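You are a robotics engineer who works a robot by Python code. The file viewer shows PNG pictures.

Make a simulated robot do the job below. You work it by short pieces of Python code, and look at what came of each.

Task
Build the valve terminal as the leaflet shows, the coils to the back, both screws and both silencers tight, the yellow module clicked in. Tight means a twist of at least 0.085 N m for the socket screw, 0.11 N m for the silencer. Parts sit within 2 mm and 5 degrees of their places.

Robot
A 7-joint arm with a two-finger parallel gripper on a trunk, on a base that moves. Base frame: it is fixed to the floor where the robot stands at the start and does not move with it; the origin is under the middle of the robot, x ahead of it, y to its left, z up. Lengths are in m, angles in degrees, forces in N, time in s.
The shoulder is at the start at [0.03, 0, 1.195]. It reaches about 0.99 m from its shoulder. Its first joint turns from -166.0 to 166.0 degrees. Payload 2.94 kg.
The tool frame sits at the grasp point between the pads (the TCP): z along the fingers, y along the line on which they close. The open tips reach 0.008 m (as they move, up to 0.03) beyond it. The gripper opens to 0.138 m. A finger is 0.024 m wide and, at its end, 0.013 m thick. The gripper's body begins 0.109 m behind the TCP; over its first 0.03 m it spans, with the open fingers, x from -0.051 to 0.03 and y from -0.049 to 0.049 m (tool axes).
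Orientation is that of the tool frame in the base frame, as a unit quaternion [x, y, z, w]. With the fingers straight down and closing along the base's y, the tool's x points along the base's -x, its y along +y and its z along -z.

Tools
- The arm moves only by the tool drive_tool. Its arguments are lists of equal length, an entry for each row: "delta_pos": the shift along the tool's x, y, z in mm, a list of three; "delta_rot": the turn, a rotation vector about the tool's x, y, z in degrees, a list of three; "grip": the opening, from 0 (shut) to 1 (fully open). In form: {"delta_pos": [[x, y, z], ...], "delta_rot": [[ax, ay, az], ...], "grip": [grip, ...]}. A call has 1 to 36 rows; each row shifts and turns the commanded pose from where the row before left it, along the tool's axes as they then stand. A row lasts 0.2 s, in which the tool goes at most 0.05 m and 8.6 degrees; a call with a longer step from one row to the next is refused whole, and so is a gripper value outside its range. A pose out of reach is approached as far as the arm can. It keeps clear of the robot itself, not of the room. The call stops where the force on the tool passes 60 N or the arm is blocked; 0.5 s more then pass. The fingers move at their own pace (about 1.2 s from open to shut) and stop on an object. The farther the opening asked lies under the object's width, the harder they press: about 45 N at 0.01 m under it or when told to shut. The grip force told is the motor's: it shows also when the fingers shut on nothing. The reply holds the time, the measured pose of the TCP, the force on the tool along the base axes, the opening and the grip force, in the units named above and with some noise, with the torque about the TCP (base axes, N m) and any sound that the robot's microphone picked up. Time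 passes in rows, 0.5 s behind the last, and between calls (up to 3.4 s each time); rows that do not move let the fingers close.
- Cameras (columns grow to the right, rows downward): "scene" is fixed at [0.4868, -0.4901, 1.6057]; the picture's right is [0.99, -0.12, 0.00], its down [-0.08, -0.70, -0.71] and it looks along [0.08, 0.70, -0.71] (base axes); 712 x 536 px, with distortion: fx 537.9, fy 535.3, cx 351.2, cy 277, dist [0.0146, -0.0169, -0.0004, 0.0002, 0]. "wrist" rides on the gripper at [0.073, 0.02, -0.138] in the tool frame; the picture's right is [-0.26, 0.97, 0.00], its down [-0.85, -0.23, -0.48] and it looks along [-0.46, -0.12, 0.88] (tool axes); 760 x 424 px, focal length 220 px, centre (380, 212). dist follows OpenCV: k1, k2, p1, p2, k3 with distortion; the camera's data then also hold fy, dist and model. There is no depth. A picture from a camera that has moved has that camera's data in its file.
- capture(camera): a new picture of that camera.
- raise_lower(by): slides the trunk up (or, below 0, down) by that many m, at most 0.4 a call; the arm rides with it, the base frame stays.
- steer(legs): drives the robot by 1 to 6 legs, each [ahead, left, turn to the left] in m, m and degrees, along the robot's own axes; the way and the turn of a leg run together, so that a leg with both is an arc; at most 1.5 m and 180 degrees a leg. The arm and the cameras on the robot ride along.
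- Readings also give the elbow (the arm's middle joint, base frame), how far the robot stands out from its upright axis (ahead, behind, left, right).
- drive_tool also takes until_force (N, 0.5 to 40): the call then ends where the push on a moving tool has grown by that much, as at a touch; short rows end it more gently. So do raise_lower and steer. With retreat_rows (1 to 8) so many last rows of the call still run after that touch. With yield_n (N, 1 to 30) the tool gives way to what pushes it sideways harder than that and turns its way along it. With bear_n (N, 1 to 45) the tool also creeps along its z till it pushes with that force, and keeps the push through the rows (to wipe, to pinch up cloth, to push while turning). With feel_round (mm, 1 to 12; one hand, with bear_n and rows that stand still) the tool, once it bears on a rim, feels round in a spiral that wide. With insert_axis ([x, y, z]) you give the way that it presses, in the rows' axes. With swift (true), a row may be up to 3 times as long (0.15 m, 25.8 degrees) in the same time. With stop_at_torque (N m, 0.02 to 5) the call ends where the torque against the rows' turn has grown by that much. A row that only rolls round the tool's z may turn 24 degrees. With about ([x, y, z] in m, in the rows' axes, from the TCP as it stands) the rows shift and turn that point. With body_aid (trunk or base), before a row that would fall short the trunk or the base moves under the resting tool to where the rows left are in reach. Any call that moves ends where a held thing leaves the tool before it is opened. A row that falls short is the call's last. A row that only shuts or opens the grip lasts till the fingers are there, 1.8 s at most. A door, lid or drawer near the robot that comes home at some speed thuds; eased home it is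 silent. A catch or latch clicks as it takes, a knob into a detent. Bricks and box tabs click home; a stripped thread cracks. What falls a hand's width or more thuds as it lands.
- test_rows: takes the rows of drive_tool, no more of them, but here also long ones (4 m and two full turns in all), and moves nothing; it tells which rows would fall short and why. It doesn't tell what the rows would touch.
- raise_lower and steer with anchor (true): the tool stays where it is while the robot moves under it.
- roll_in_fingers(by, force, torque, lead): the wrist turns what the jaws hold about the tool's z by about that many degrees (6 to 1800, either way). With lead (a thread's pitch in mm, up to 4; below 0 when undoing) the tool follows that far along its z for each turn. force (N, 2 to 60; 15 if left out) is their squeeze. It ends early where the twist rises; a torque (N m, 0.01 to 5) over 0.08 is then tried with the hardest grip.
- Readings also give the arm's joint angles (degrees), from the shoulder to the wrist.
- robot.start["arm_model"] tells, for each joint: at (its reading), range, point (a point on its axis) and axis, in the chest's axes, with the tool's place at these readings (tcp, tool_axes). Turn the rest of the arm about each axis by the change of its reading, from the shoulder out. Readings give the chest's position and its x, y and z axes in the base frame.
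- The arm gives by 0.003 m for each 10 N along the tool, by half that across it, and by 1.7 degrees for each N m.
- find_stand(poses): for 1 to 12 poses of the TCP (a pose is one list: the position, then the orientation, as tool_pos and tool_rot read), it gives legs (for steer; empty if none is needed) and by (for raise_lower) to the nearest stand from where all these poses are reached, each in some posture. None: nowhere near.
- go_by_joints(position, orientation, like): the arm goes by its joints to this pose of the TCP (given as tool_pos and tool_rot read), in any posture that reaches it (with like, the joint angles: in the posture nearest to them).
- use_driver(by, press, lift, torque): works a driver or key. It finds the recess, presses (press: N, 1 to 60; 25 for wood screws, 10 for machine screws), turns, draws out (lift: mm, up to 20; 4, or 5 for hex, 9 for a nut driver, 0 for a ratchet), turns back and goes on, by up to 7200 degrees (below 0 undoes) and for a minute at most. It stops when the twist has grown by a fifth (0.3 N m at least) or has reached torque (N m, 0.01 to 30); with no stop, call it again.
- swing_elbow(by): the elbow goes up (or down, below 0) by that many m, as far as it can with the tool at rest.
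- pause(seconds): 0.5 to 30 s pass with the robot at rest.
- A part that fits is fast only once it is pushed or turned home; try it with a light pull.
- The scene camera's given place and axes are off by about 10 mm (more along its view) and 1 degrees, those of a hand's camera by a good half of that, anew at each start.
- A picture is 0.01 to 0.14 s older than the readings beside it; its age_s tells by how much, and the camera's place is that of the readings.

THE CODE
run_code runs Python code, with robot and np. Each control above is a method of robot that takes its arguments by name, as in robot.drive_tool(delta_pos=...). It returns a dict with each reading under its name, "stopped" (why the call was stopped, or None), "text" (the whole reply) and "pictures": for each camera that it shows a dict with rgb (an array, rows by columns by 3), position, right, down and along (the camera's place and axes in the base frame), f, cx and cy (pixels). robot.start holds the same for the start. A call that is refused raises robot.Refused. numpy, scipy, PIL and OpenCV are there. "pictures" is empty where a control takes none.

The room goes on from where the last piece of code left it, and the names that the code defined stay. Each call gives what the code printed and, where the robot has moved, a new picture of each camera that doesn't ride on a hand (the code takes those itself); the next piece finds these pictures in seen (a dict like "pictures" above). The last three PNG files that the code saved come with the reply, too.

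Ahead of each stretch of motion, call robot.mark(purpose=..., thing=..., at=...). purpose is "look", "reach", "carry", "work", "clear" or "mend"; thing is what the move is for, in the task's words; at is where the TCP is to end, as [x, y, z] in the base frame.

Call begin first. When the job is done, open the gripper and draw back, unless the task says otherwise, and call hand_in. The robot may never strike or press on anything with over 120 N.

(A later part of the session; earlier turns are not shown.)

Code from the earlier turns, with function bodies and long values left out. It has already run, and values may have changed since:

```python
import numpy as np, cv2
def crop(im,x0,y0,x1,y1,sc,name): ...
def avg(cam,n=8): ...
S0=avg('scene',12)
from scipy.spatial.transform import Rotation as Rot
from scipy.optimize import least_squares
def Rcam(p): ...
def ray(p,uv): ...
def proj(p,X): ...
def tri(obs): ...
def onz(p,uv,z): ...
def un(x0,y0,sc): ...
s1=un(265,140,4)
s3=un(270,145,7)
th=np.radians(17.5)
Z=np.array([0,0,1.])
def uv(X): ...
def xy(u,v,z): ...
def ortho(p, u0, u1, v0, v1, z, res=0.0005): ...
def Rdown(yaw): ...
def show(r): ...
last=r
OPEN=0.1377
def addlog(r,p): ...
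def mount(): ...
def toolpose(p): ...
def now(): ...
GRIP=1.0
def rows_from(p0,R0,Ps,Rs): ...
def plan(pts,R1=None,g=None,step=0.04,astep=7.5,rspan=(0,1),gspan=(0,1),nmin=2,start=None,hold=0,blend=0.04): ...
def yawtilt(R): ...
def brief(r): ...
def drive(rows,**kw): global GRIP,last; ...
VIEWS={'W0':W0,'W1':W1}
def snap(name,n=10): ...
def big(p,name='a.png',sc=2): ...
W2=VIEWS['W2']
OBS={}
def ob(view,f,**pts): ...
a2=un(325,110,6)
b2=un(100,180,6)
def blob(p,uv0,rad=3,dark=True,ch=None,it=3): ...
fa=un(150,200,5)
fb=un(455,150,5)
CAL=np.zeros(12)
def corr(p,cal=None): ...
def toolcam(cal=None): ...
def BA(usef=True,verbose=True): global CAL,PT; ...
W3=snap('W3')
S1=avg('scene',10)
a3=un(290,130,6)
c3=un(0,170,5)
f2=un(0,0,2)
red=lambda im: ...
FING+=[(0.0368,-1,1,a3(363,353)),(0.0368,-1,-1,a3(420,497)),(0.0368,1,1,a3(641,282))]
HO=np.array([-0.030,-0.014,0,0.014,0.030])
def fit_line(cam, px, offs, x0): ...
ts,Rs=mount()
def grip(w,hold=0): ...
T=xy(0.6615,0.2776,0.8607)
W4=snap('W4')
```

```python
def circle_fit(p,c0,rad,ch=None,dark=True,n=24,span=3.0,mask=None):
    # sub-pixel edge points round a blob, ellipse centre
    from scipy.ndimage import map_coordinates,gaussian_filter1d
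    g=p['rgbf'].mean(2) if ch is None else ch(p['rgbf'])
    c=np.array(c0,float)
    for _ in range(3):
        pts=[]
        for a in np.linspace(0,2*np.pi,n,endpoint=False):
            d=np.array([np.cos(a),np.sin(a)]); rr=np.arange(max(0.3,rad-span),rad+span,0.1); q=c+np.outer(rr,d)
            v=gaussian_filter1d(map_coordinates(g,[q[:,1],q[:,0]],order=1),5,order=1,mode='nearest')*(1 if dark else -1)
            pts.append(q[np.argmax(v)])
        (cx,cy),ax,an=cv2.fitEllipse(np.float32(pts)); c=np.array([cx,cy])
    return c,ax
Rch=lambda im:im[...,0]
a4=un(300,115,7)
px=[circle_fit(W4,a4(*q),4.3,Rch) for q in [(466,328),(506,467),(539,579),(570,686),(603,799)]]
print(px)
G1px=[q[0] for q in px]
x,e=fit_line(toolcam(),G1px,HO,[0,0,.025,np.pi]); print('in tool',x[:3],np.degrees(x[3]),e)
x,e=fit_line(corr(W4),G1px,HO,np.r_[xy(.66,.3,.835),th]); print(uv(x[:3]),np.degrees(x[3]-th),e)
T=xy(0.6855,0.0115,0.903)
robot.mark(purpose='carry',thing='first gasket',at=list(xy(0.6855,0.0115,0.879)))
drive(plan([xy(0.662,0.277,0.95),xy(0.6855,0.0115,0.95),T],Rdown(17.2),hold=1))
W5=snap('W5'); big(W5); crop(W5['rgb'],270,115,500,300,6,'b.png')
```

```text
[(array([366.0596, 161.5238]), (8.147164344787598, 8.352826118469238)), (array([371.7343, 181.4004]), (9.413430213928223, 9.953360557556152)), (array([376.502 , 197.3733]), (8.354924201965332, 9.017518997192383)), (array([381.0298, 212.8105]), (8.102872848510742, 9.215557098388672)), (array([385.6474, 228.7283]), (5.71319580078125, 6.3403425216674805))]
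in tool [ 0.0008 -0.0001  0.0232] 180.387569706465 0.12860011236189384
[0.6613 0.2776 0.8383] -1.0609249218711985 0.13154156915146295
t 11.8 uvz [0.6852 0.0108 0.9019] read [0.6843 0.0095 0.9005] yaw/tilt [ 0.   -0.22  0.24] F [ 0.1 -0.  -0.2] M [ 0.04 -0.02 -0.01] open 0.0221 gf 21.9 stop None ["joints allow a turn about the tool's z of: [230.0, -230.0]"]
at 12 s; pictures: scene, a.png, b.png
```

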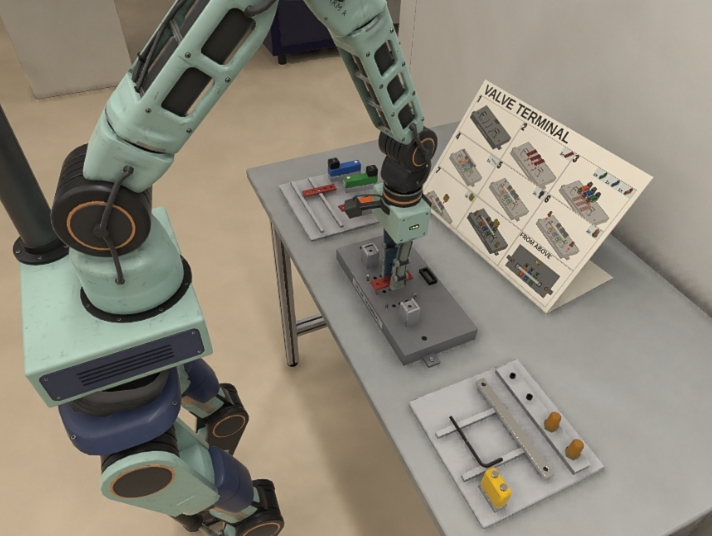

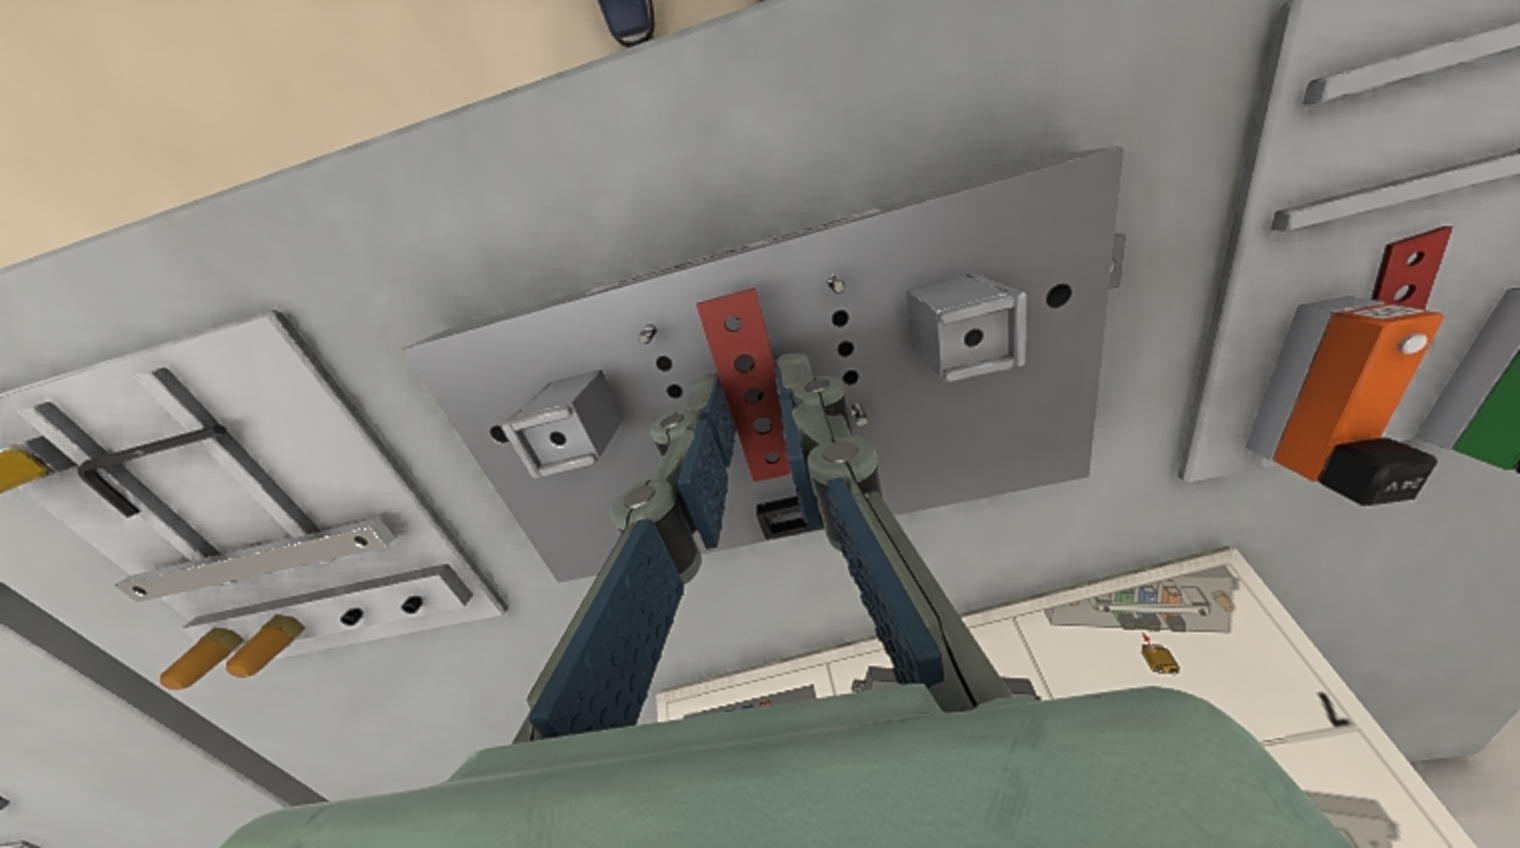

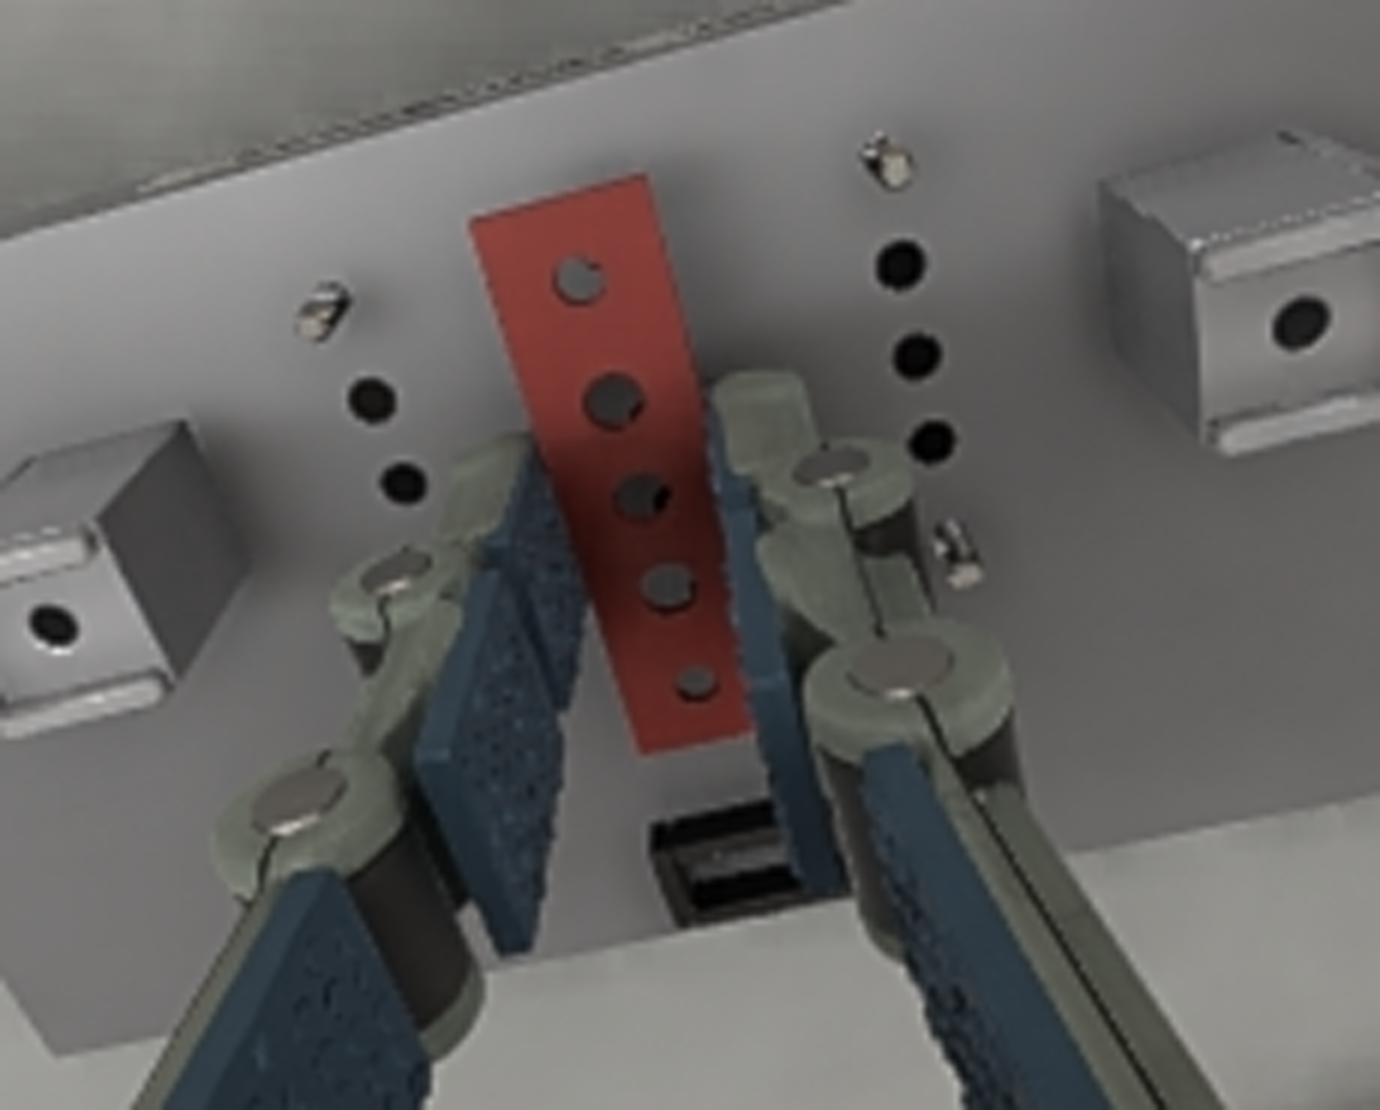

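```python
a5=un(270,115,6)
ob('W5',a5,p1a=(900,264),p1b=(917,356),p1c=(932,441),p3a=(372,400),p3b=(404,483),postL=(1301,324),postR=(55,626),pin1F=(895,174),pin3F=(313,326),pin1B=(964,574))
ob('W5',f2,silL=(1058,295),mFL=(1122,148),mBL=(1088,476),mBR=(558,582),mFR=(404,349),orBtn=(1414,344),scr1=(412,605),scr2=(351,617),bar1=(360,541),bar2=(139,591),g2a=(1414,258))
for k in ('p1a','p1b','p1c','p3a','p3b','postL','postR','silL'):
    c=blob(W5,OBS[k]['W5'],8 if k=='silL' else 6); print(k,(c-OBS[k]['W5']).round(2),end=' '); OBS[k]['W5']=c
for k in ('postL','postR'):
    for v in ('W2','W3'): OBS[k][v]=blob(VIEWS[v],OBS[k][v],3 if v=='W2' else 4.5)
for k in ['g1a','g1b','g1c','g1d','g1e']: OBS.pop(k)
def perturb(q,d):
    q=dict(q); R=Rot.from_rotvec(d[3:]).as_matrix()@Rcam(q); q['position']=q['position']+d[:3]; q['right'],q['down'],q['along']=R.T; return q
# manifold model (u,v,z) about the middle port
MM={'p%d%s'%(i+1,c):(du,dv,0) for i,dv in enumerate((.04,0,-.04)) for c,du in zip('abc',(-.014,0,.014))}
MM.update(silL=(0,.13,0),silR=(0,-.13,0))
MAN=np.r_[xy(0.6857,0.011,0.848),th]
def man(q,m=None):
    m=MAN if m is None else m; return m[:3]+Rot.from_euler('z',m[3]).apply(q)
def unman(X): return Rot.from_euler('z',-MAN[3]).apply(X-MAN[:3])
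from scipy.sparse import lil_matrix
def BA2(verbose=True):
    global CAL,PT,MAN,DV
    names=[k for k in OBS if len(OBS[k])>=2 and k not in MM]
    X0=np.array([tri([(corr(VIEWS[v]),o) for v,o in OBS[k].items()])[0] for k in names])
    ops=sorted({f[0] for f in FING}); mk=list(MM); alln=names+mk; Mq=np.array([MM[k] for k in mk],float)
    byv={v:[(i,OBS[k][v]) for i,k in enumerate(alln) if v in OBS.get(k,{})] for v in VIEWS}
    byv={v:l for v,l in byv.items() if l}; wv=[v for v in byv if v[0]=='W']
    n1=18+len(ops); n2=n1+6*len(wv)
    lite={v:{k:VIEWS[v][k] for k in VIEWS[v] if not k.startswith('rgb')} for v in byv}
    def res(x,split=False):
        cal=x[:12]; hw,dy=x[12:14]; zt=dict(zip(ops,x[18:n1])); dv=dict(zip(wv,x[n1:n2].reshape(-1,6)))
        X=np.r_[x[n2:].reshape(-1,3),man(Mq,x[14:18])]; out={}
        for v,l in byv.items():
            c=corr(lite[v],cal)
            if v in dv: c=perturb(c,dv[v])
            sg=np.array([0.12 if (alln[i] in MM or alln[i].startswith('post')) else 0.35 for i,_ in l])[:,None]
            out[v]=((proj(c,X[[i for i,_ in l]])-np.array([o for _,o in l]))/sg).ravel()
        tc=toolcam(cal)
        out['f']=np.concatenate([(proj(tc,[sx*hw,sy*(o/2+dy),zt[o]])[0]-px)/0.5 for o,sy,sx,px in FING])
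        out['pri']=np.r_[cal[:3]/0.005,cal[3:6]/0.01,cal[6:9]/0.012,cal[9:12]/0.02,(zt[0.1377]-0.008)/0.001,dy/0.0007,(hw-0.011)/0.002]
        out['dv']=(x[n1:n2].reshape(-1,6)/np.array([.0003]*3+[.002]*3)).ravel()
        return out if split else np.concatenate(list(out.values()))
    x0=np.r_[CAL,0.011,0,MAN,[0.02]*len(ops),np.zeros(6*len(wv)),X0.ravel()]
    s=least_squares(res,x0,loss='soft_l1',x_scale=0.001,max_nfev=40)
    CAL=s.x[:12]; MAN=s.x[14:18]; PT=dict(zip(names,s.x[n2:].reshape(-1,3))); DV=dict(zip(wv,s.x[n1:n2].reshape(-1,6)))
    sd=np.sqrt(np.diag(np.linalg.inv(s.jac.T@s.jac)))
    print('wrist dt mm',CAL[:3]*1e3,'+-',sd[:3]*1e3,'drot',np.degrees(CAL[3:6]),'+-',np.degrees(sd[3:6]),'\nscene',CAL[6:9]*1e3,np.degrees(CAL[9:]),'hw,dy',s.x[12:14],'ztip',dict(zip(ops,s.x[18:n1].round(4).tolist())))
    print('MAN',uv(MAN[:3]),np.degrees(MAN[3]))
    o=res(s.x,True); print({k:round(float(np.sqrt(np.mean(v**2))),2) for k,v in o.items()})
    for v in wv: print(v,(uv(DV[v][:3])*1e3).round(2),np.degrees(uv(DV[v][3:])).round(2))
    if verbose:
        for k in names: print(k,uv(PT[k]),(unman(PT[k])*1e3).round(1),len(OBS[k]))
import time; t0=time.time(); print(); BA2(); print(time.time()-t0)
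```

```text
p1a [0.07 0.19] p1b [-0.07  0.08] p1c [-0.05  0.2 ] p3a [-0.03  0.09] p3b [-0.03  0.09] postL [-0.09 -0.23] postR [-0.29 -0.15] silL [0.17 0.02] 
wrist dt mm [-3.4568  2.3875  2.4246] +- [0.5854 0.3096 1.2965] drot [ 0.046   0.0852 -0.3036] +- [0.0736 0.1166 0.0952] 
scene [-17.0359  11.8598  -7.675 ] [-0.4755 -1.1588 -0.2833] hw,dy [0.0116 0.0004] ztip {0.0368: 0.0297, 0.0601: 0.0291, 0.1377: 0.0079}
MAN [0.6842 0.0123 0.8493] 17.20398751810696
{'W0': 1.52, 'W1': 0.48, 'W2': 0.45, 'S0': 1.36, 'W3': 0.52, 'W5': 0.44, 'f': 0.65, 'pri': 0.65, 'dv': 0.83}
W0 [ 0.12 -0.05 -0.08] [ 0.03 -0.04  0.05]
W1 [ 0.08 -0.01 -0.01] [-0.04 -0.09  0.09]
W2 [-0.11  0.21  0.11] [ 0.02  0.02 -0.06]
W3 [-0.09 -0.19  0.67] [-0.02 -0.    0.02]
W5 [-0.01  0.03 -0.97] [ 0.01  0.12 -0.06]
postL [0.6786 0.0924 0.886 ] [-6.  80.1 36.6] 6
postR [ 0.6776 -0.0677  0.8858] [ -6.1 -80.1  36.4] 5
mFL [0.6358 0.1624 0.8486] [-49.1 149.9  -0.7] 6
mBL [0.7854 0.1621 0.848 ] [100.4 150.3  -1.4] 4
mBR [ 0.7827 -0.1379  0.8487] [  99.3 -149.7   -0.6] 4
mFR [ 0.6341 -0.1374  0.8478] [ -49.4 -149.9   -1.6] 4
orBtn [0.7374 0.2743 0.864 ] [ 51.8 262.3  14.6] 6
grBtn [0.7548 0.3654 0.8639] [ 68.7 353.4  14.6] 4
blBtn [0.8003 0.4205 0.8634] [114.  408.8  14.1] 5
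scr1 [ 0.7827 -0.2432  0.8426] [  99.8 -255.    -6.7] 4
scr2 [ 0.7823 -0.2883  0.8425] [  99.7 -300.1   -6.8] 4
trayLFR [0.6071 0.2345 0.8235] [-78.3 221.8 -25.9] 4
bar1 [ 0.7276 -0.2379  0.8432] [  44.7 -250.    -6.1] 4
bar2 [ 0.7268 -0.3981  0.843 ] [  44.7 -410.1   -6.3] 3
g2a [0.7161 0.3056 0.8301] [ 30.4 293.5 -19.2] 2
g3a [0.6565 0.3817 0.8376] [-29.6 369.3 -11.7] 2
trayLFL [0.6085 0.4521 0.8242] [-77.9 439.4 -25.1] 3
g1FR [0.6214 0.2669 0.8356] [-64.1 254.3 -13.7] 5
g1FL [0.6214 0.2888 0.8367] [-64.2 276.1 -12.6] 5
g1BR [0.7015 0.2664 0.8374] [ 16.  254.1 -11.9] 5
g1BL [0.7015 0.2881 0.8372] [ 15.9 275.8 -12.1] 5
g2FR [0.7073 0.2949 0.8285] [ 21.6 282.7 -20.9] 4
g2FL [0.7065 0.3161 0.8284] [ 20.7 303.9 -20.9] 4
g2BR [0.7879 0.3019 0.8298] [102.2 290.1 -19.6] 3
g2BL [0.785  0.3225 0.8306] [ 99.2 310.7 -18.7] 3
g3FR [0.6468 0.3716 0.8347] [-39.3 359.  -14.6] 5
g3FL [0.6471 0.3939 0.8357] [-39.1 381.4 -13.6] 5
g3BR [0.7271 0.3691 0.8369] [ 41.1 357.  -12.5] 4
g3BL [0.7269 0.3911 0.8378] [ 40.7 379.  -11.5] 4
pin1F [0.6547 0.0524 0.8622] [-29.7  39.9  12.9] 3
pin2F [0.654  0.0137 0.8629] [-30.2   1.3  13.6] 2
pin3F [ 0.6539 -0.0272  0.8627] [-30.1 -39.7  13.4] 3
pin3B [ 0.7138 -0.0275  0.8633] [ 29.8 -39.7  14. ] 2
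pin2B [0.715  0.0099 0.8615] [30.8 -2.3 12.2] 2
3.065408945083618
at 12 s; pictures: none, as the robot has not moved
```

```python
MM.update(postL=(-.006,.08,.0365),postR=(-.006,-.08,.0365))
RAD={k:0.0035 for k in MM}; RAD.update(silL=.0046,silR=.0046,postL=.003,postR=.003)
def pnp(p,keys,extra=None,quiet=False):
    c=corr(p); extra=extra or []
    d=np.zeros(6)
    for it in range(2):
        cc=perturb(c,d); X=[];px=[];sg=[]
        for k in keys:
            P=man(MM[k]); q=proj(cc,P)[0]
            ring=proj(cc,P+RAD[k]*np.c_[np.cos(np.arange(12)*np.pi/6),np.sin(np.arange(12)*np.pi/6),np.zeros(12)])
            X.append(P);px.append(blob(p,q,np.linalg.norm(ring-q,axis=1).max()+1.3));sg.append(.12)
        for P,q,s_ in extra: X.append(P);px.append(q);sg.append(s_)
        X=np.array(X);px=np.array(px);sg=np.array(sg)[:,None]
        s=least_squares(lambda d:np.r_[((proj(perturb(c,d),X)-px)/sg).ravel(),d[:3]/.0008,d[3:]/.002],d,loss='soft_l1',x_scale=.001); d=s.x
    cc=perturb(c,d)
    if not quiet: print('pnp d',(uv(d[:3])*1e3).round(2),np.degrees(uv(d[3:])).round(2),'res',np.linalg.norm(proj(cc,X)-px,axis=1).round(2))
    return cc
c5=pnp(W5,['p1a','p1b','p1c','p3a','p3b','postL','postR','silL'])
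px=[blob(W5,q,6.5,ch=red) for q in G1px]; print(np.array(px)-G1px)
for P in (px,G1px):
    x,e=fit_line(c5,P,HO,np.r_[xy(.68,.0,.88),th]); print(unman(x[:3])*1e3,np.degrees(x[3]-MAN[3]),e)
for q in [(469,219),(646,173),(642,757)]: print(unman(onz(c5,a5(*q),x[2]))*1e3)
```

```text
pnp d [-0.08 -0.1  -1.1 ] [ 0.03  0.08 -0.02] res [0.12 0.06 0.07 0.04 0.01 0.1  0.1  0.19]
[[ 0.0182 -0.2352]
 [ 0.1933  0.2611]
 [ 0.1203 -0.1445]
 [-0.0659 -0.7374]
 [-0.1087 -0.3779]]
[ 0.2028 -1.651  26.3996] -0.19014487203421987 0.15985914922123082
[-0.1544 -1.5592 27.7365] -0.16133645865568466 0.11968051593016656
[-40.6207 -11.9794  27.7365]
[-40.3908   9.8277  27.7365]
[ 40.0357 -12.4224  27.7365]
at 12 s; pictures: none, as the robot has not moved
```

```python
def rel(d,dyaw=0,**kw):
    p0,R0=now(); D=Rot.from_euler('z',MAN[3]).apply(np.array(d)*1e-3)
    return plan([p0+D],Rot.from_euler('z',dyaw,degrees=True)*R0,start=(p0,R0),**kw)
drive(rel([0.15,1.4,-8.5],0.25,step=0.006,hold=1))
W6=snap('W6'); crop(W6['rgb'],270,115,500,300,6,'b.png')
c=pnp(W6,['p1a','p1b','p1c','p3a','p3b','postL','postR','silL'])
x,e=fit_line(c,G1px,HO,np.r_[xy(.68,.0,.88),th]); print(unman(x[:3])*1e3,np.degrees(x[3]-MAN[3]),e)
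```

```text
t 12.9 uvz [0.685  0.0124 0.8934] read [0.6857 0.0122 0.8923] yaw/tilt [-0.16 -0.14  0.3 ] F [ 0.5  0.6 -0.6] M [-0.03 -0.    0.01] open 0.0221 gf 21.9 stop None ["joints allow a turn about the tool's z of: [230.0, -230.0]"]
pnp d [ 0.82 -0.29 -0.69] [-0.02  0.06  0.09] res [0.16 0.11 0.1  0.07 0.08 0.07 0.18 0.14]
[ 0.5332 -0.2011 19.7996] -0.23574243134119263 0.12229282292725875
at 13 s; pictures: scene, b.png
```

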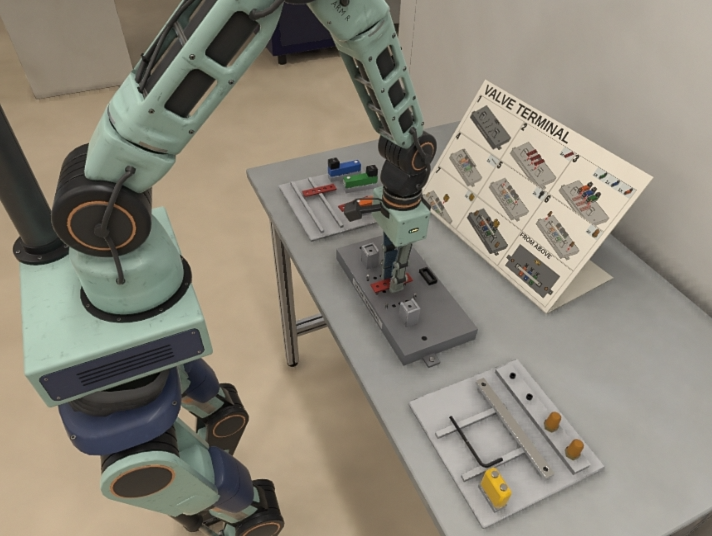

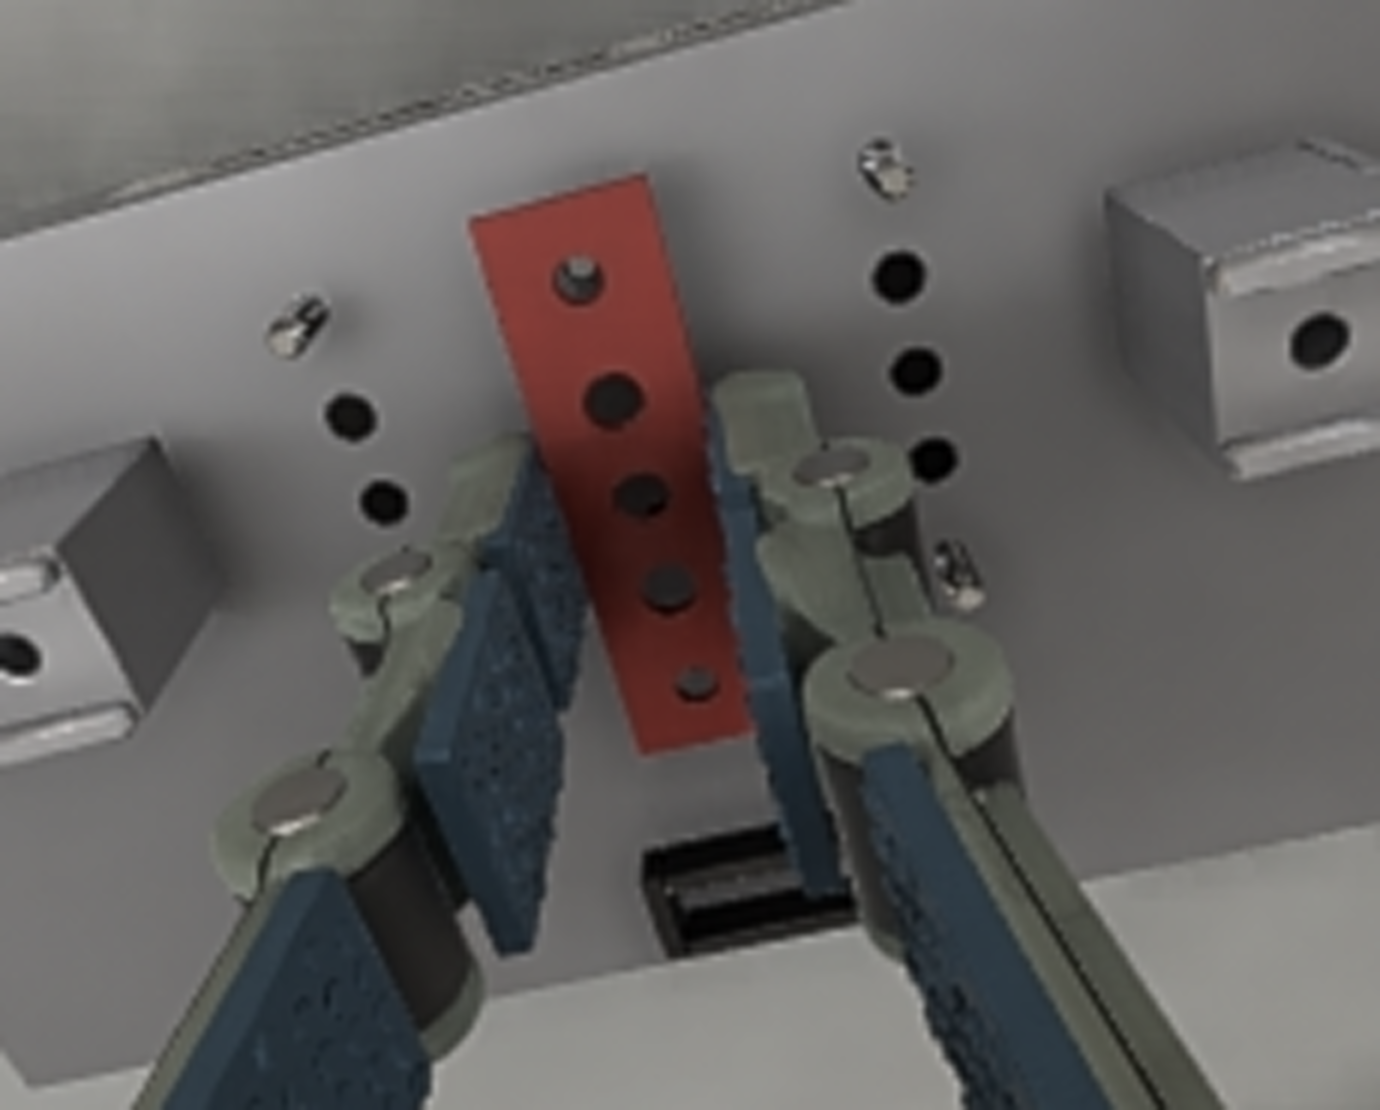

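```python
def relpath(ds,dyaw=0,**kw):
    p0,R0=now(); Rz=Rot.from_euler('z',MAN[3])
    return plan([p0+Rz.apply(np.array(d)*1e-3) for d in ds],Rot.from_euler('z',dyaw,degrees=True)*R0,start=(p0,R0),**kw)
drive(relpath([[-0.5,0.1,-2.5],[-0.5,0.1,-15]],0.2,step=0.002,rspan=(0,.2),blend=0.001),until_force=4)
W7=snap('W7'); crop(W7['rgb'],270,115,500,300,6,'b.png')
c=pnp(W7,['p1a','p1b','p3a','p3b','postL','postR','silL'])
x,e=fit_line(c,G1px,HO,np.r_[xy(.68,.0,.88),th]); print(unman(x[:3])*1e3,np.degrees(x[3]-MAN[3]),e)
def tcp_of(c):
    tc=toolcam(); R=Rcam(c)@Rcam(tc).T; return c['position']-R@tc['position'],Rot.from_matrix(R)
print('TCP in manifold frame',unman(tcp_of(c)[0])*1e3)
```

```text
t 15.3 uvz [0.6842 0.0118 0.8804] read [0.6836 0.0107 0.8804] yaw/tilt [-0.03 -0.11  0.07] F [-0.1 -0.2  0.7] M [-0.01 -0.01  0.  ] open 0.0221 gf 21.8 stop stopped in row 10: the force on the tool changed by as much as was asked; the commanded pose now lies on the row's line, as far along as the tool got ["joints allow a turn about the tool's z of: [230.0, -230.0]", "stopped in row 10: the force on the tool changed by as much as was asked; the commanded pose now lies on the row's line, as far along as the tool got"]
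pnp d [ 0.76  0.26 -0.62] [0.2  0.01 0.03] res [0.22 0.2  0.17 0.43 0.17 0.07 0.16]
[-0.1861  0.2998  6.9665] -0.1728550779498832 0.12456595565767171
TCP in manifold frame [ 0.731   0.2935 30.4133]
at 15 s; pictures: scene, b.png
```

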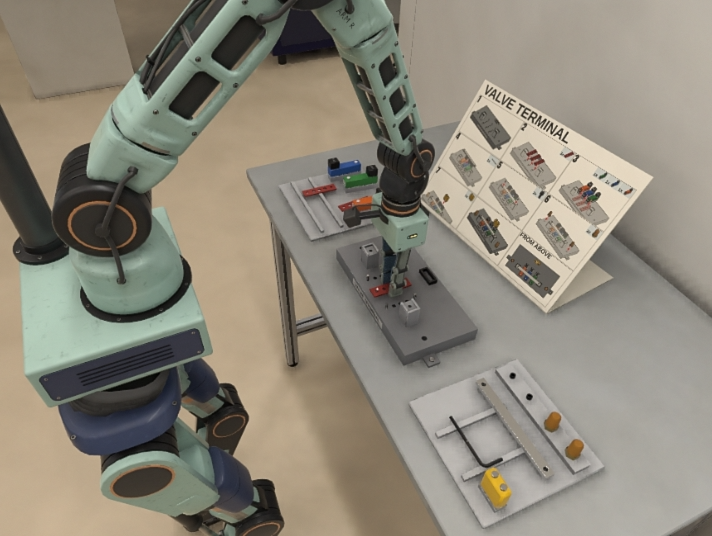

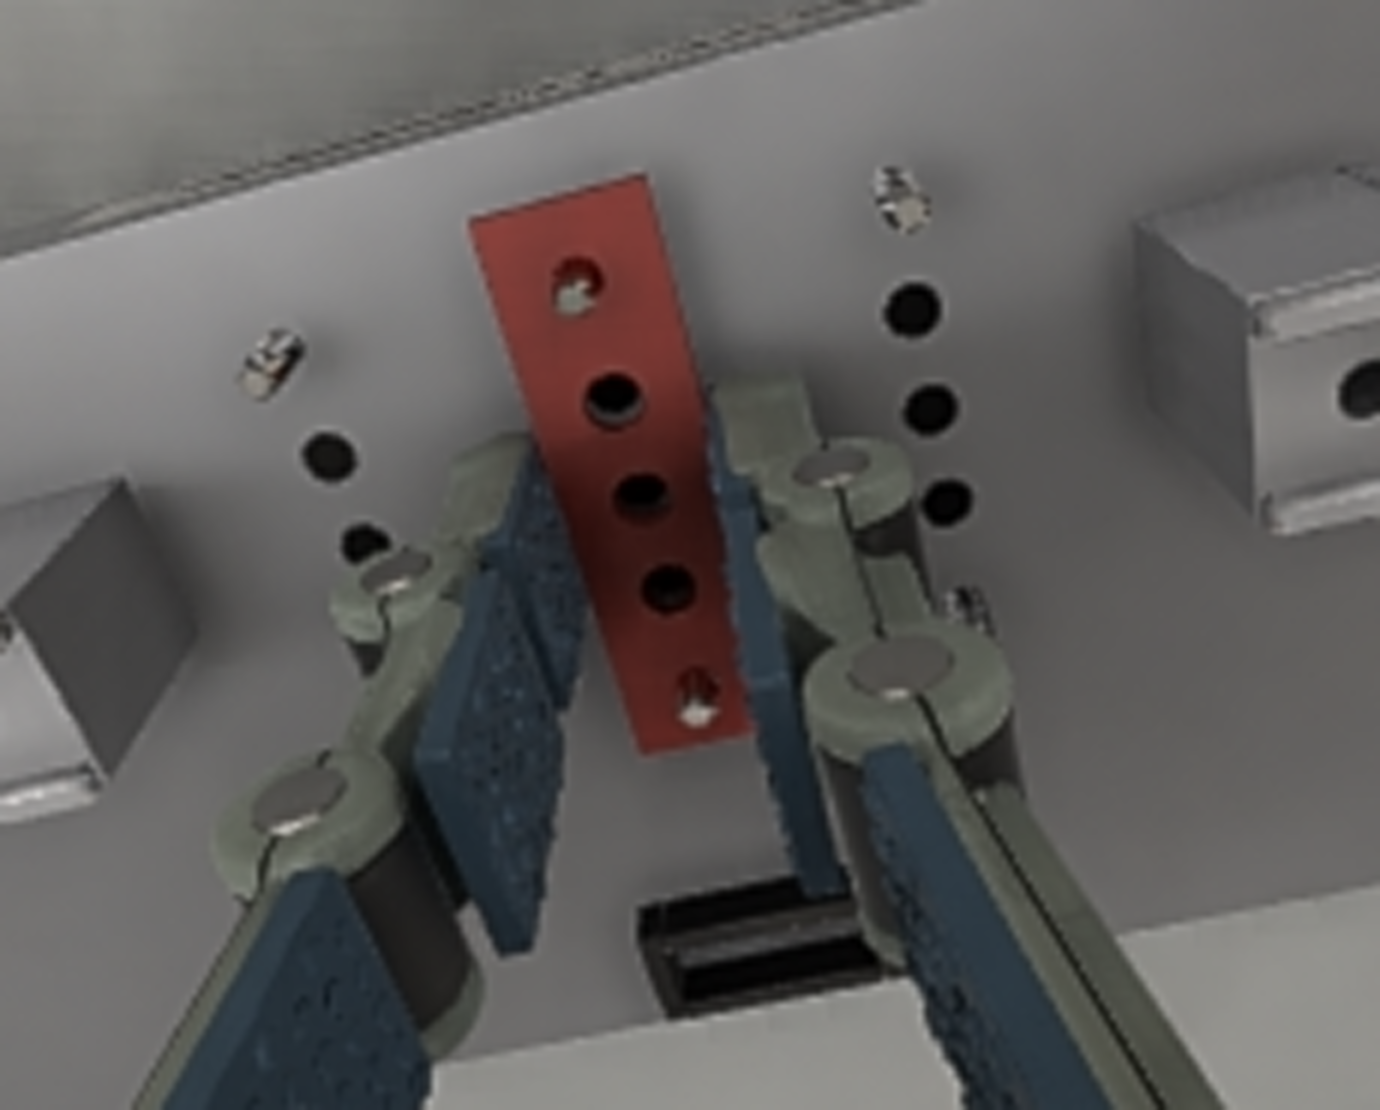

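```python
robot.mark(purpose='clear',thing='first gasket',at=list(now()[0]))
drive(dict(delta_pos=[[0,0,-0.4],[0,0,0]],delta_rot=[[0,0,0]]*2,grip=[0.030/OPEN]*2))
W8=snap('W8'); crop(W8['rgb'],270,115,500,300,5,'c.png')
robot.mark(purpose='reach',thing='second gasket',at=list(xy(0.747,0.309,0.853)))
rows=plan([xy(0.6845,0.012,0.965),xy(0.747,0.309,0.965),xy(0.747,0.309,0.905)],Rdown(17.5-90+4.9),g=0.089,rspan=(.13,.87),gspan=(.13,.8),hold=1,blend=0.035)
print(robot.test_rows(**rows)['text'])
drive(rows); W9=snap('W9'); big(W9); crop(W9['rgb'],280,110,500,280,6,'b.png'); print(last['joint angles'])
```

```text
t 16.1 uvz [0.6841 0.0119 0.8799] read [0.6827 0.0108 0.8794] yaw/tilt [ 0.45 -0.11  0.11] F [0.6 0.  1.4] M [-0.02  0.02  0.01] open 0.0301 gf 0.1 stop None ["joints allow a turn about the tool's z of: [230.0, -230.0]"]
every row is in reach
t 20.1 uvz [0.7461 0.3061 0.9054] read [0.7468 0.3065 0.9042] yaw/tilt [-85.32   0.29   0.21] F [-0.  -0.4  0.1] M [ 0.01 -0.    0.01] open 0.0892 gf 0.1 stop None ["joints allow a turn about the tool's z of: [90.0, -330.0]"]
[-33.6, 50.2, -2.8, 84.5, 3.0, 44.9, 115.2]
at 20 s; pictures: scene, c.png, a.png, b.png
```

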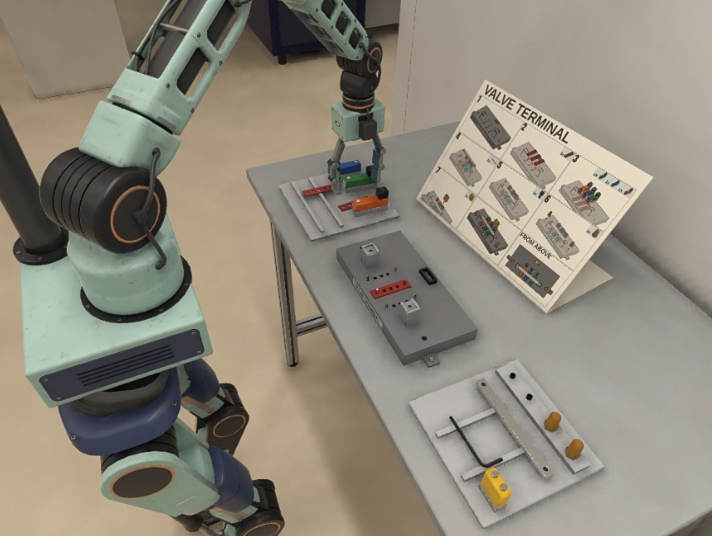

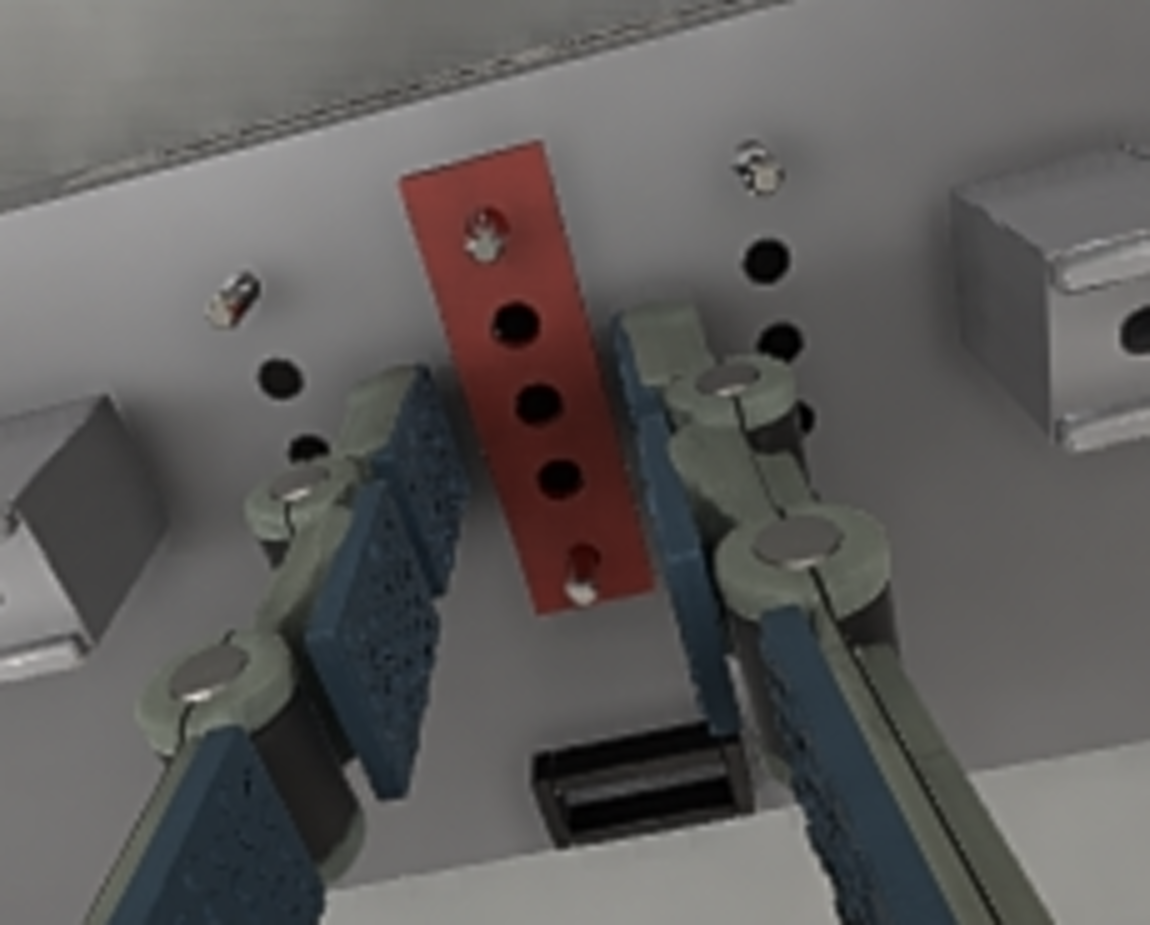

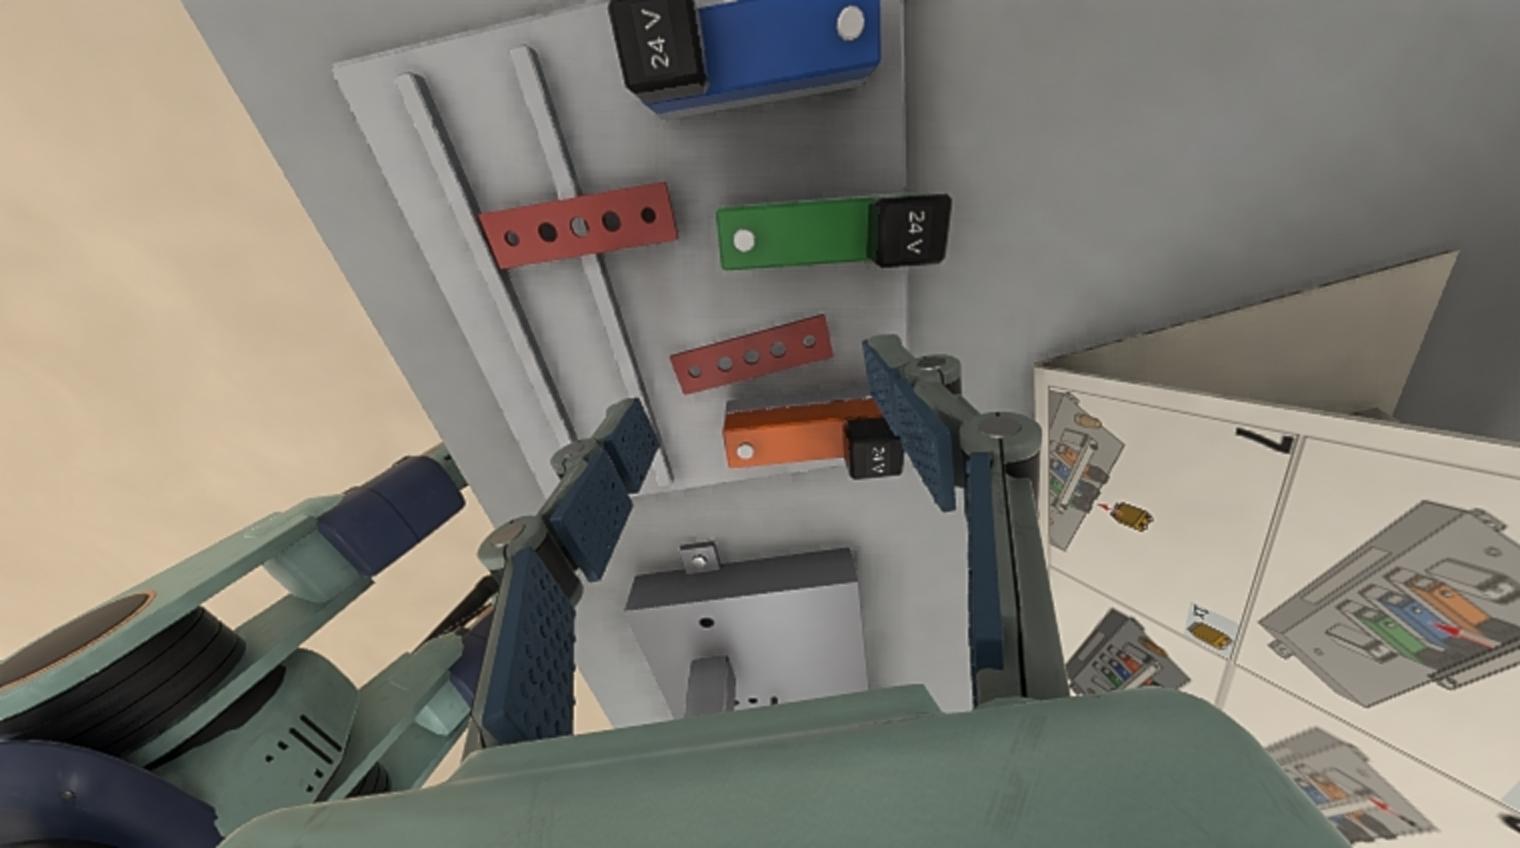

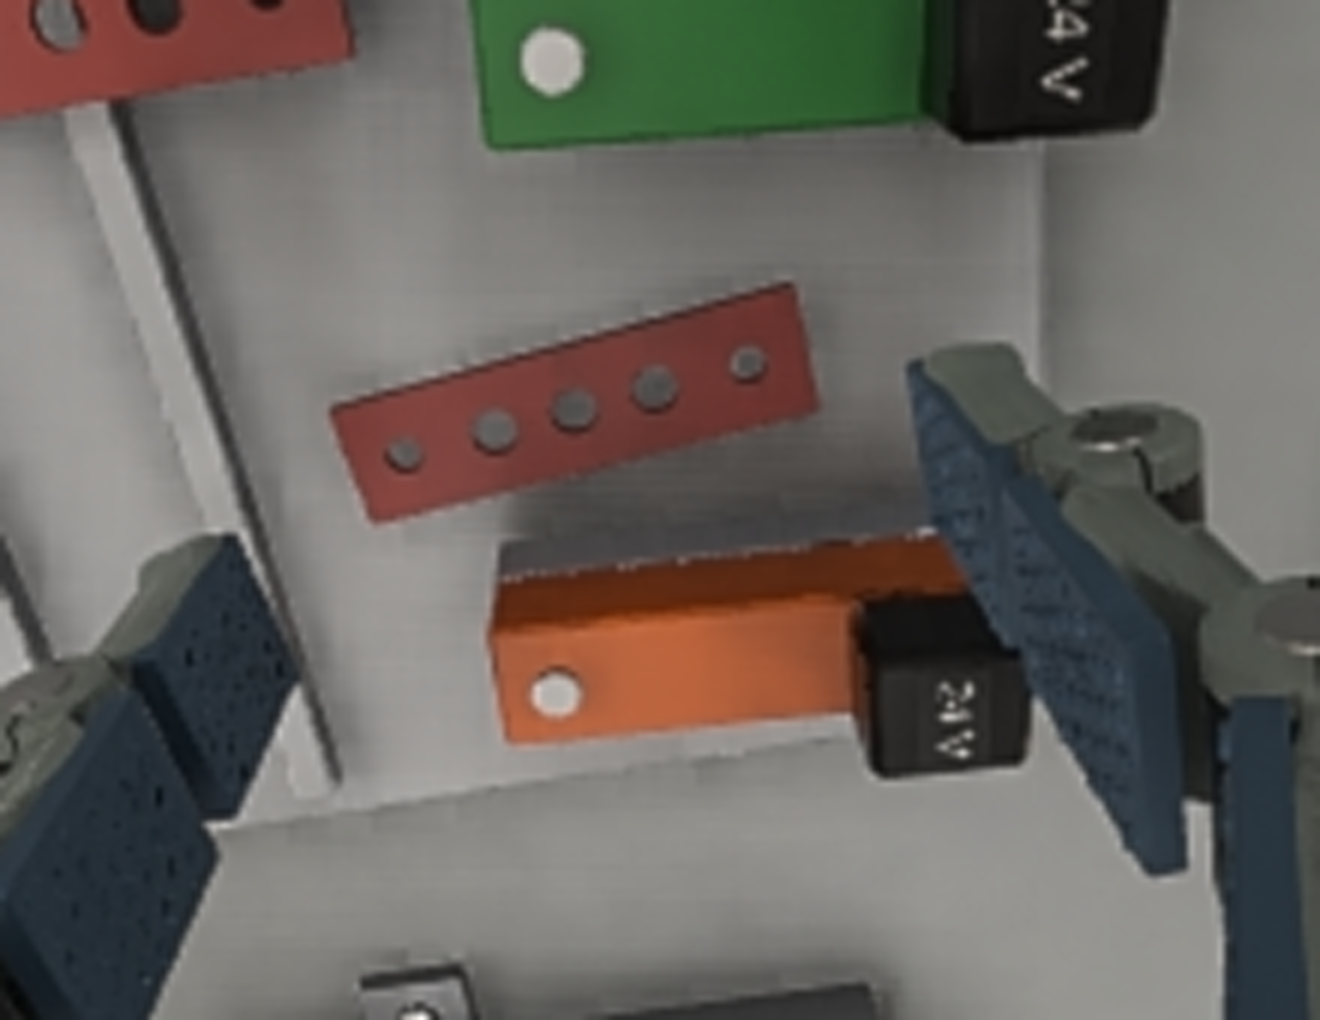

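```python
a9=un(280,110,6); a8=un(270,115,5)
ob('W9',a9,g2FL=(329,411),g2BL=(793,282),g2FR=(374,525),g2BR=(820,408),orBtn=(555,694),grBtn=(552,62))
ob('W9',f2,blBtn=(850,22),silL=(707,623),mFL=(627,610),mBL=(857,581),g3a=(512,238),trayLFL=(334,69))
OBS['silL']['W9']=blob(W9,OBS['silL']['W9'],5)
for k,r_ in (('orBtn',5.5),('grBtn',7),('blBtn',9.5)): OBS[k]['W9']=blob(W9,OBS[k]['W9'],r_,dark=False,ch=lambda im:im.min(2)) if k!='blBtn' else OBS[k]['W9']
G2px=[blob(W9,a9(*q),5,ch=red) for q in [(404,454),(495,431),(574,409),(655,388),(747,363)]]
OBS['g2a']['W9']=G2px[0]; OBS['g2e']['W9']=G2px[4]
FING+=[(0.0892,-1,1,a9(238,533)),(0.0892,-1,-1,a9(303,672)),(0.0892,1,1,a9(905,364)),(0.0301,-1,1,a8(429,366)),(0.0301,1,1,a8(610,319))]
BA2(False)
def cam(v): return perturb(corr(VIEWS[v]),DV[v]) if v in DV else corr(VIEWS[v])
c9=cam('W9')
x,e=fit_line(c9,G2px,HO,np.r_[xy(.7,.3,.83),th]); print('g2',uv(x[:3]),np.degrees(x[3]-th),e); G2=x
G3px=[blob(W9,f2(*q),6.5,ch=red) for q in [(512,238),(547,232),(579,226),(611,221),(648,215)]]
x,e=fit_line(c9,G3px,HO,np.r_[xy(.7,.3,.83),th]); print('g3',uv(x[:3]),np.degrees(x[3]-th),e); G3=x
for k in PT:
    if k[:2] in('g2','g3','or','gr','bl','tr'): print(k,uv(PT[k]))
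P,R=tcp_of(c9); print('tcp',uv(P),yawtilt(R))
print('rail',uv(onz(c9,a9(335,790),0.8335)),uv(onz(c9,a9(105,110),0.8335)),uv(onz(c9,a9(65,110),0.8335)))
c8=pnp(W8,['p1a','p3a','postL','postR','silL'])
px=[a8(399,181),a8(542,141),a8(537,615),a8(655,589)]
def rect(x,L=.04,Wd=.011): return x[:3]+Rot.from_euler('z',x[3]).apply([[-L,-Wd,0],[-L,Wd,0],[L,-Wd,0],[L,Wd,0]])
s=least_squares(lambda x:(proj(c8,rect(x))-px).ravel(),MAN,x_scale=.001); print('g1 placed',unman(s.x[:3])*1e3,np.degrees(s.x[3]-MAN[3]),s.fun.round(2))
# knuckle caps at each opening
tc=toolcam()
for o,l,r_ in [(0.1377,fa(179,522),fb(697,353)),(0.0892,f2(503,536),f2(1000,426)),(0.0601,b2(1101,458),a2(825,640)),(0.0368,a3(91,719),a3(883,548)),(0.0301,a8(210,674),a8(797,544)),(0.0221,a5(300,801),a5(901,666))]:
    def rr(x): return (proj(tc,[[x[0],-o/2-x[1],x[2]],[x[0],o/2+x[1],x[2]]])-[l,r_]).ravel()
    out=[]
    for q in (l,r_):
        oo,dd=ray(tc,q); out.append((oo+dd*(0.016-oo[0])/dd[0])*1e3)
    print(o,out[0].round(1),out[1].round(1))
```

```text
wrist dt mm [-2.5564  2.7781  1.2272] +- [0.4957 0.2819 1.2835] drot [ 0.0786  0.1132 -0.2897] +- [0.0655 0.0807 0.0885] 
scene [-17.3788  12.252   -6.502 ] [-0.4922 -1.1014 -0.2653] hw,dy [0.0117 0.0008] ztip {0.0301: 0.0298, 0.0368: 0.0309, 0.0601: 0.0302, 0.0892: 0.0264, 0.1377: 0.0079}
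MAN [0.6828 0.0126 0.8506] 17.176422622765912
{'W0': 1.56, 'W1': 0.52, 'W2': 0.53, 'S0': 1.38, 'W3': 0.57, 'W5': 0.52, 'W9': 0.82, 'f': 0.89, 'pri': 0.69, 'dv': 1.32}
W0 [ 0.17 -0.1  -0.12] [ 0.02 -0.03  0.03]
W1 [ 0.12 -0.04 -0.08] [-0.04 -0.07  0.09]
W2 [-0.1   0.11 -0.02] [ 0.01  0.07 -0.05]
W3 [-0.3  -0.35  0.56] [-0.02  0.04  0.03]
W5 [-0.19 -0.02 -0.89] [ 0.02  0.19 -0.04]
W9 [0.72 1.75 0.37] [ 0.05 -0.03 -0.01]
g2 [0.7447 0.3085 0.8307] 5.040755887998648 0.06512950998476558
g3 [0.6849 0.3807 0.8391] -1.7602569638916783 0.03891491635707159
orBtn [0.7359 0.2744 0.8651]
grBtn [0.7534 0.3653 0.865 ]
blBtn [0.7981 0.4202 0.8649]
trayLFR [0.6057 0.2346 0.8248]
g2a [0.7148 0.306  0.831 ]
g2e [0.7746 0.3111 0.8308]
g3a [0.655  0.3816 0.839 ]
trayLFL [0.6069 0.4512 0.8259]
g2FR [0.7059 0.2945 0.8299]
g2FL [0.7043 0.3158 0.8306]
g2BR [0.7854 0.3019 0.8321]
g2BL [0.7835 0.3231 0.8314]
g3FR [0.6454 0.3716 0.836 ]
g3FL [0.6457 0.3938 0.837 ]
g3BR [0.7255 0.3691 0.8381]
g3BL [0.7253 0.391  0.8391]
tcp [0.7469 0.308  0.9057] [-85.3292   0.3194   0.2547]
rail [0.685  0.2423 0.8335] [0.6851 0.3679 0.8335] [0.6793 0.369  0.8335]
pnp d [ 0.11 -0.43  0.46] [0.16 0.07 0.02] res [0.23 0.11 0.19 0.19 0.18]
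g1 placed [-0.0697  0.0848  2.0024] 0.19439931783870393 [-0.15 -0.14  0.09  0.2  -0.08 -0.08  0.15  0.01]
0.1377 [ 16.  -79.6 -72.2] [ 16.   81.9 -72.2]
0.0892 [ 16.  -57.2 -56.2] [ 16.   58.6 -55.8]
0.0601 [ 16.  -42.2 -52.1] [ 16.   44.3 -52.2]
0.0368 [ 16.  -31.2 -50.6] [ 16.   33.3 -51.4]
0.0301 [ 16.  -27.2 -52. ] [ 16.   29.7 -52.1]
0.0221 [ 16.  -22.9 -52.3] [ 16.   25.4 -52.2]
at 20 s; pictures: none, as the robot has not moved
```

```python
def rawnow(): return toolpose(robot.capture(camera='wrist')['pictures']['wrist'])
EST=list(rawnow())
def now(): return EST[0].copy(),EST[1]
def drive(rows,**kw):
    global GRIP,last
    r=robot.drive_tool(**rows,**kw); GRIP=rows['grip'][-1]; last=r
    P,R=EST
    for dp,dr in zip(rows['delta_pos'],rows['delta_rot']):
        P=P+R.apply(np.array(dp)*1e-3); R=R*Rot.from_rotvec(dr,degrees=True)
    Pm,Rm=rawnow(); e=(Rm*R.inv()).as_rotvec()
    EST[0]=Pm if (r['stopped'] or np.linalg.norm(Pm-P)>0.002) else P+0.5*(Pm-P)
    EST[1]=Rm if np.linalg.norm(e)>np.radians(1.2) else Rot.from_rotvec(0.3*e)*R
    brief(r); return r
P,R=tcp_of(c9)
T=xy(0.7453,0.3086,0.8565)
robot.mark(purpose='reach',thing='second gasket',at=list(T))
drive(plan([T+0.035*Z,T+0.011*Z],Rdown(17.5-90+5.0),g=0.0858,start=(P,R),step=0.015,gspan=(0,.1),blend=0.005))
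W10=snap('W10'); crop(W10['rgb'],280,110,500,280,6,'b.png')
def gasket_in(p,c,guess,rad=6.5):
    q=proj(c,guess[:3]+np.outer(HO,[np.cos(guess[3]),np.sin(guess[3]),0]))
    px=[blob(p,k,rad,ch=red,it=5) for k in q]
    x,e=fit_line(c,px,HO,guess); return x,e,px
c=corr(W10); x,e,px=gasket_in(W10,c,G2); P,R=tcp_of(c)
print('g2',uv(x[:3]),np.degrees(x[3]-th),e,'in tool',R.inv().apply(x[:3]-P)*1e3)
```

```text
t 21.2 uvz [0.7461 0.3083 0.8676] read [0.7452 0.3092 0.8674] yaw/tilt [-85.25  -0.35  -0.03] F [-0.6 -0.3 -1.8] M [-0.    0.03  0.03] open 0.0859 gf 0.1 stop None ["joints allow a turn about the tool's z of: [90.0, -330.0]"]
g2 [0.7458 0.3078 0.8303] 5.2607528350856265 0.07876294435292426 in tool [-0.5262 -0.1124 37.3115]
at 21 s; pictures: scene, b.png
```

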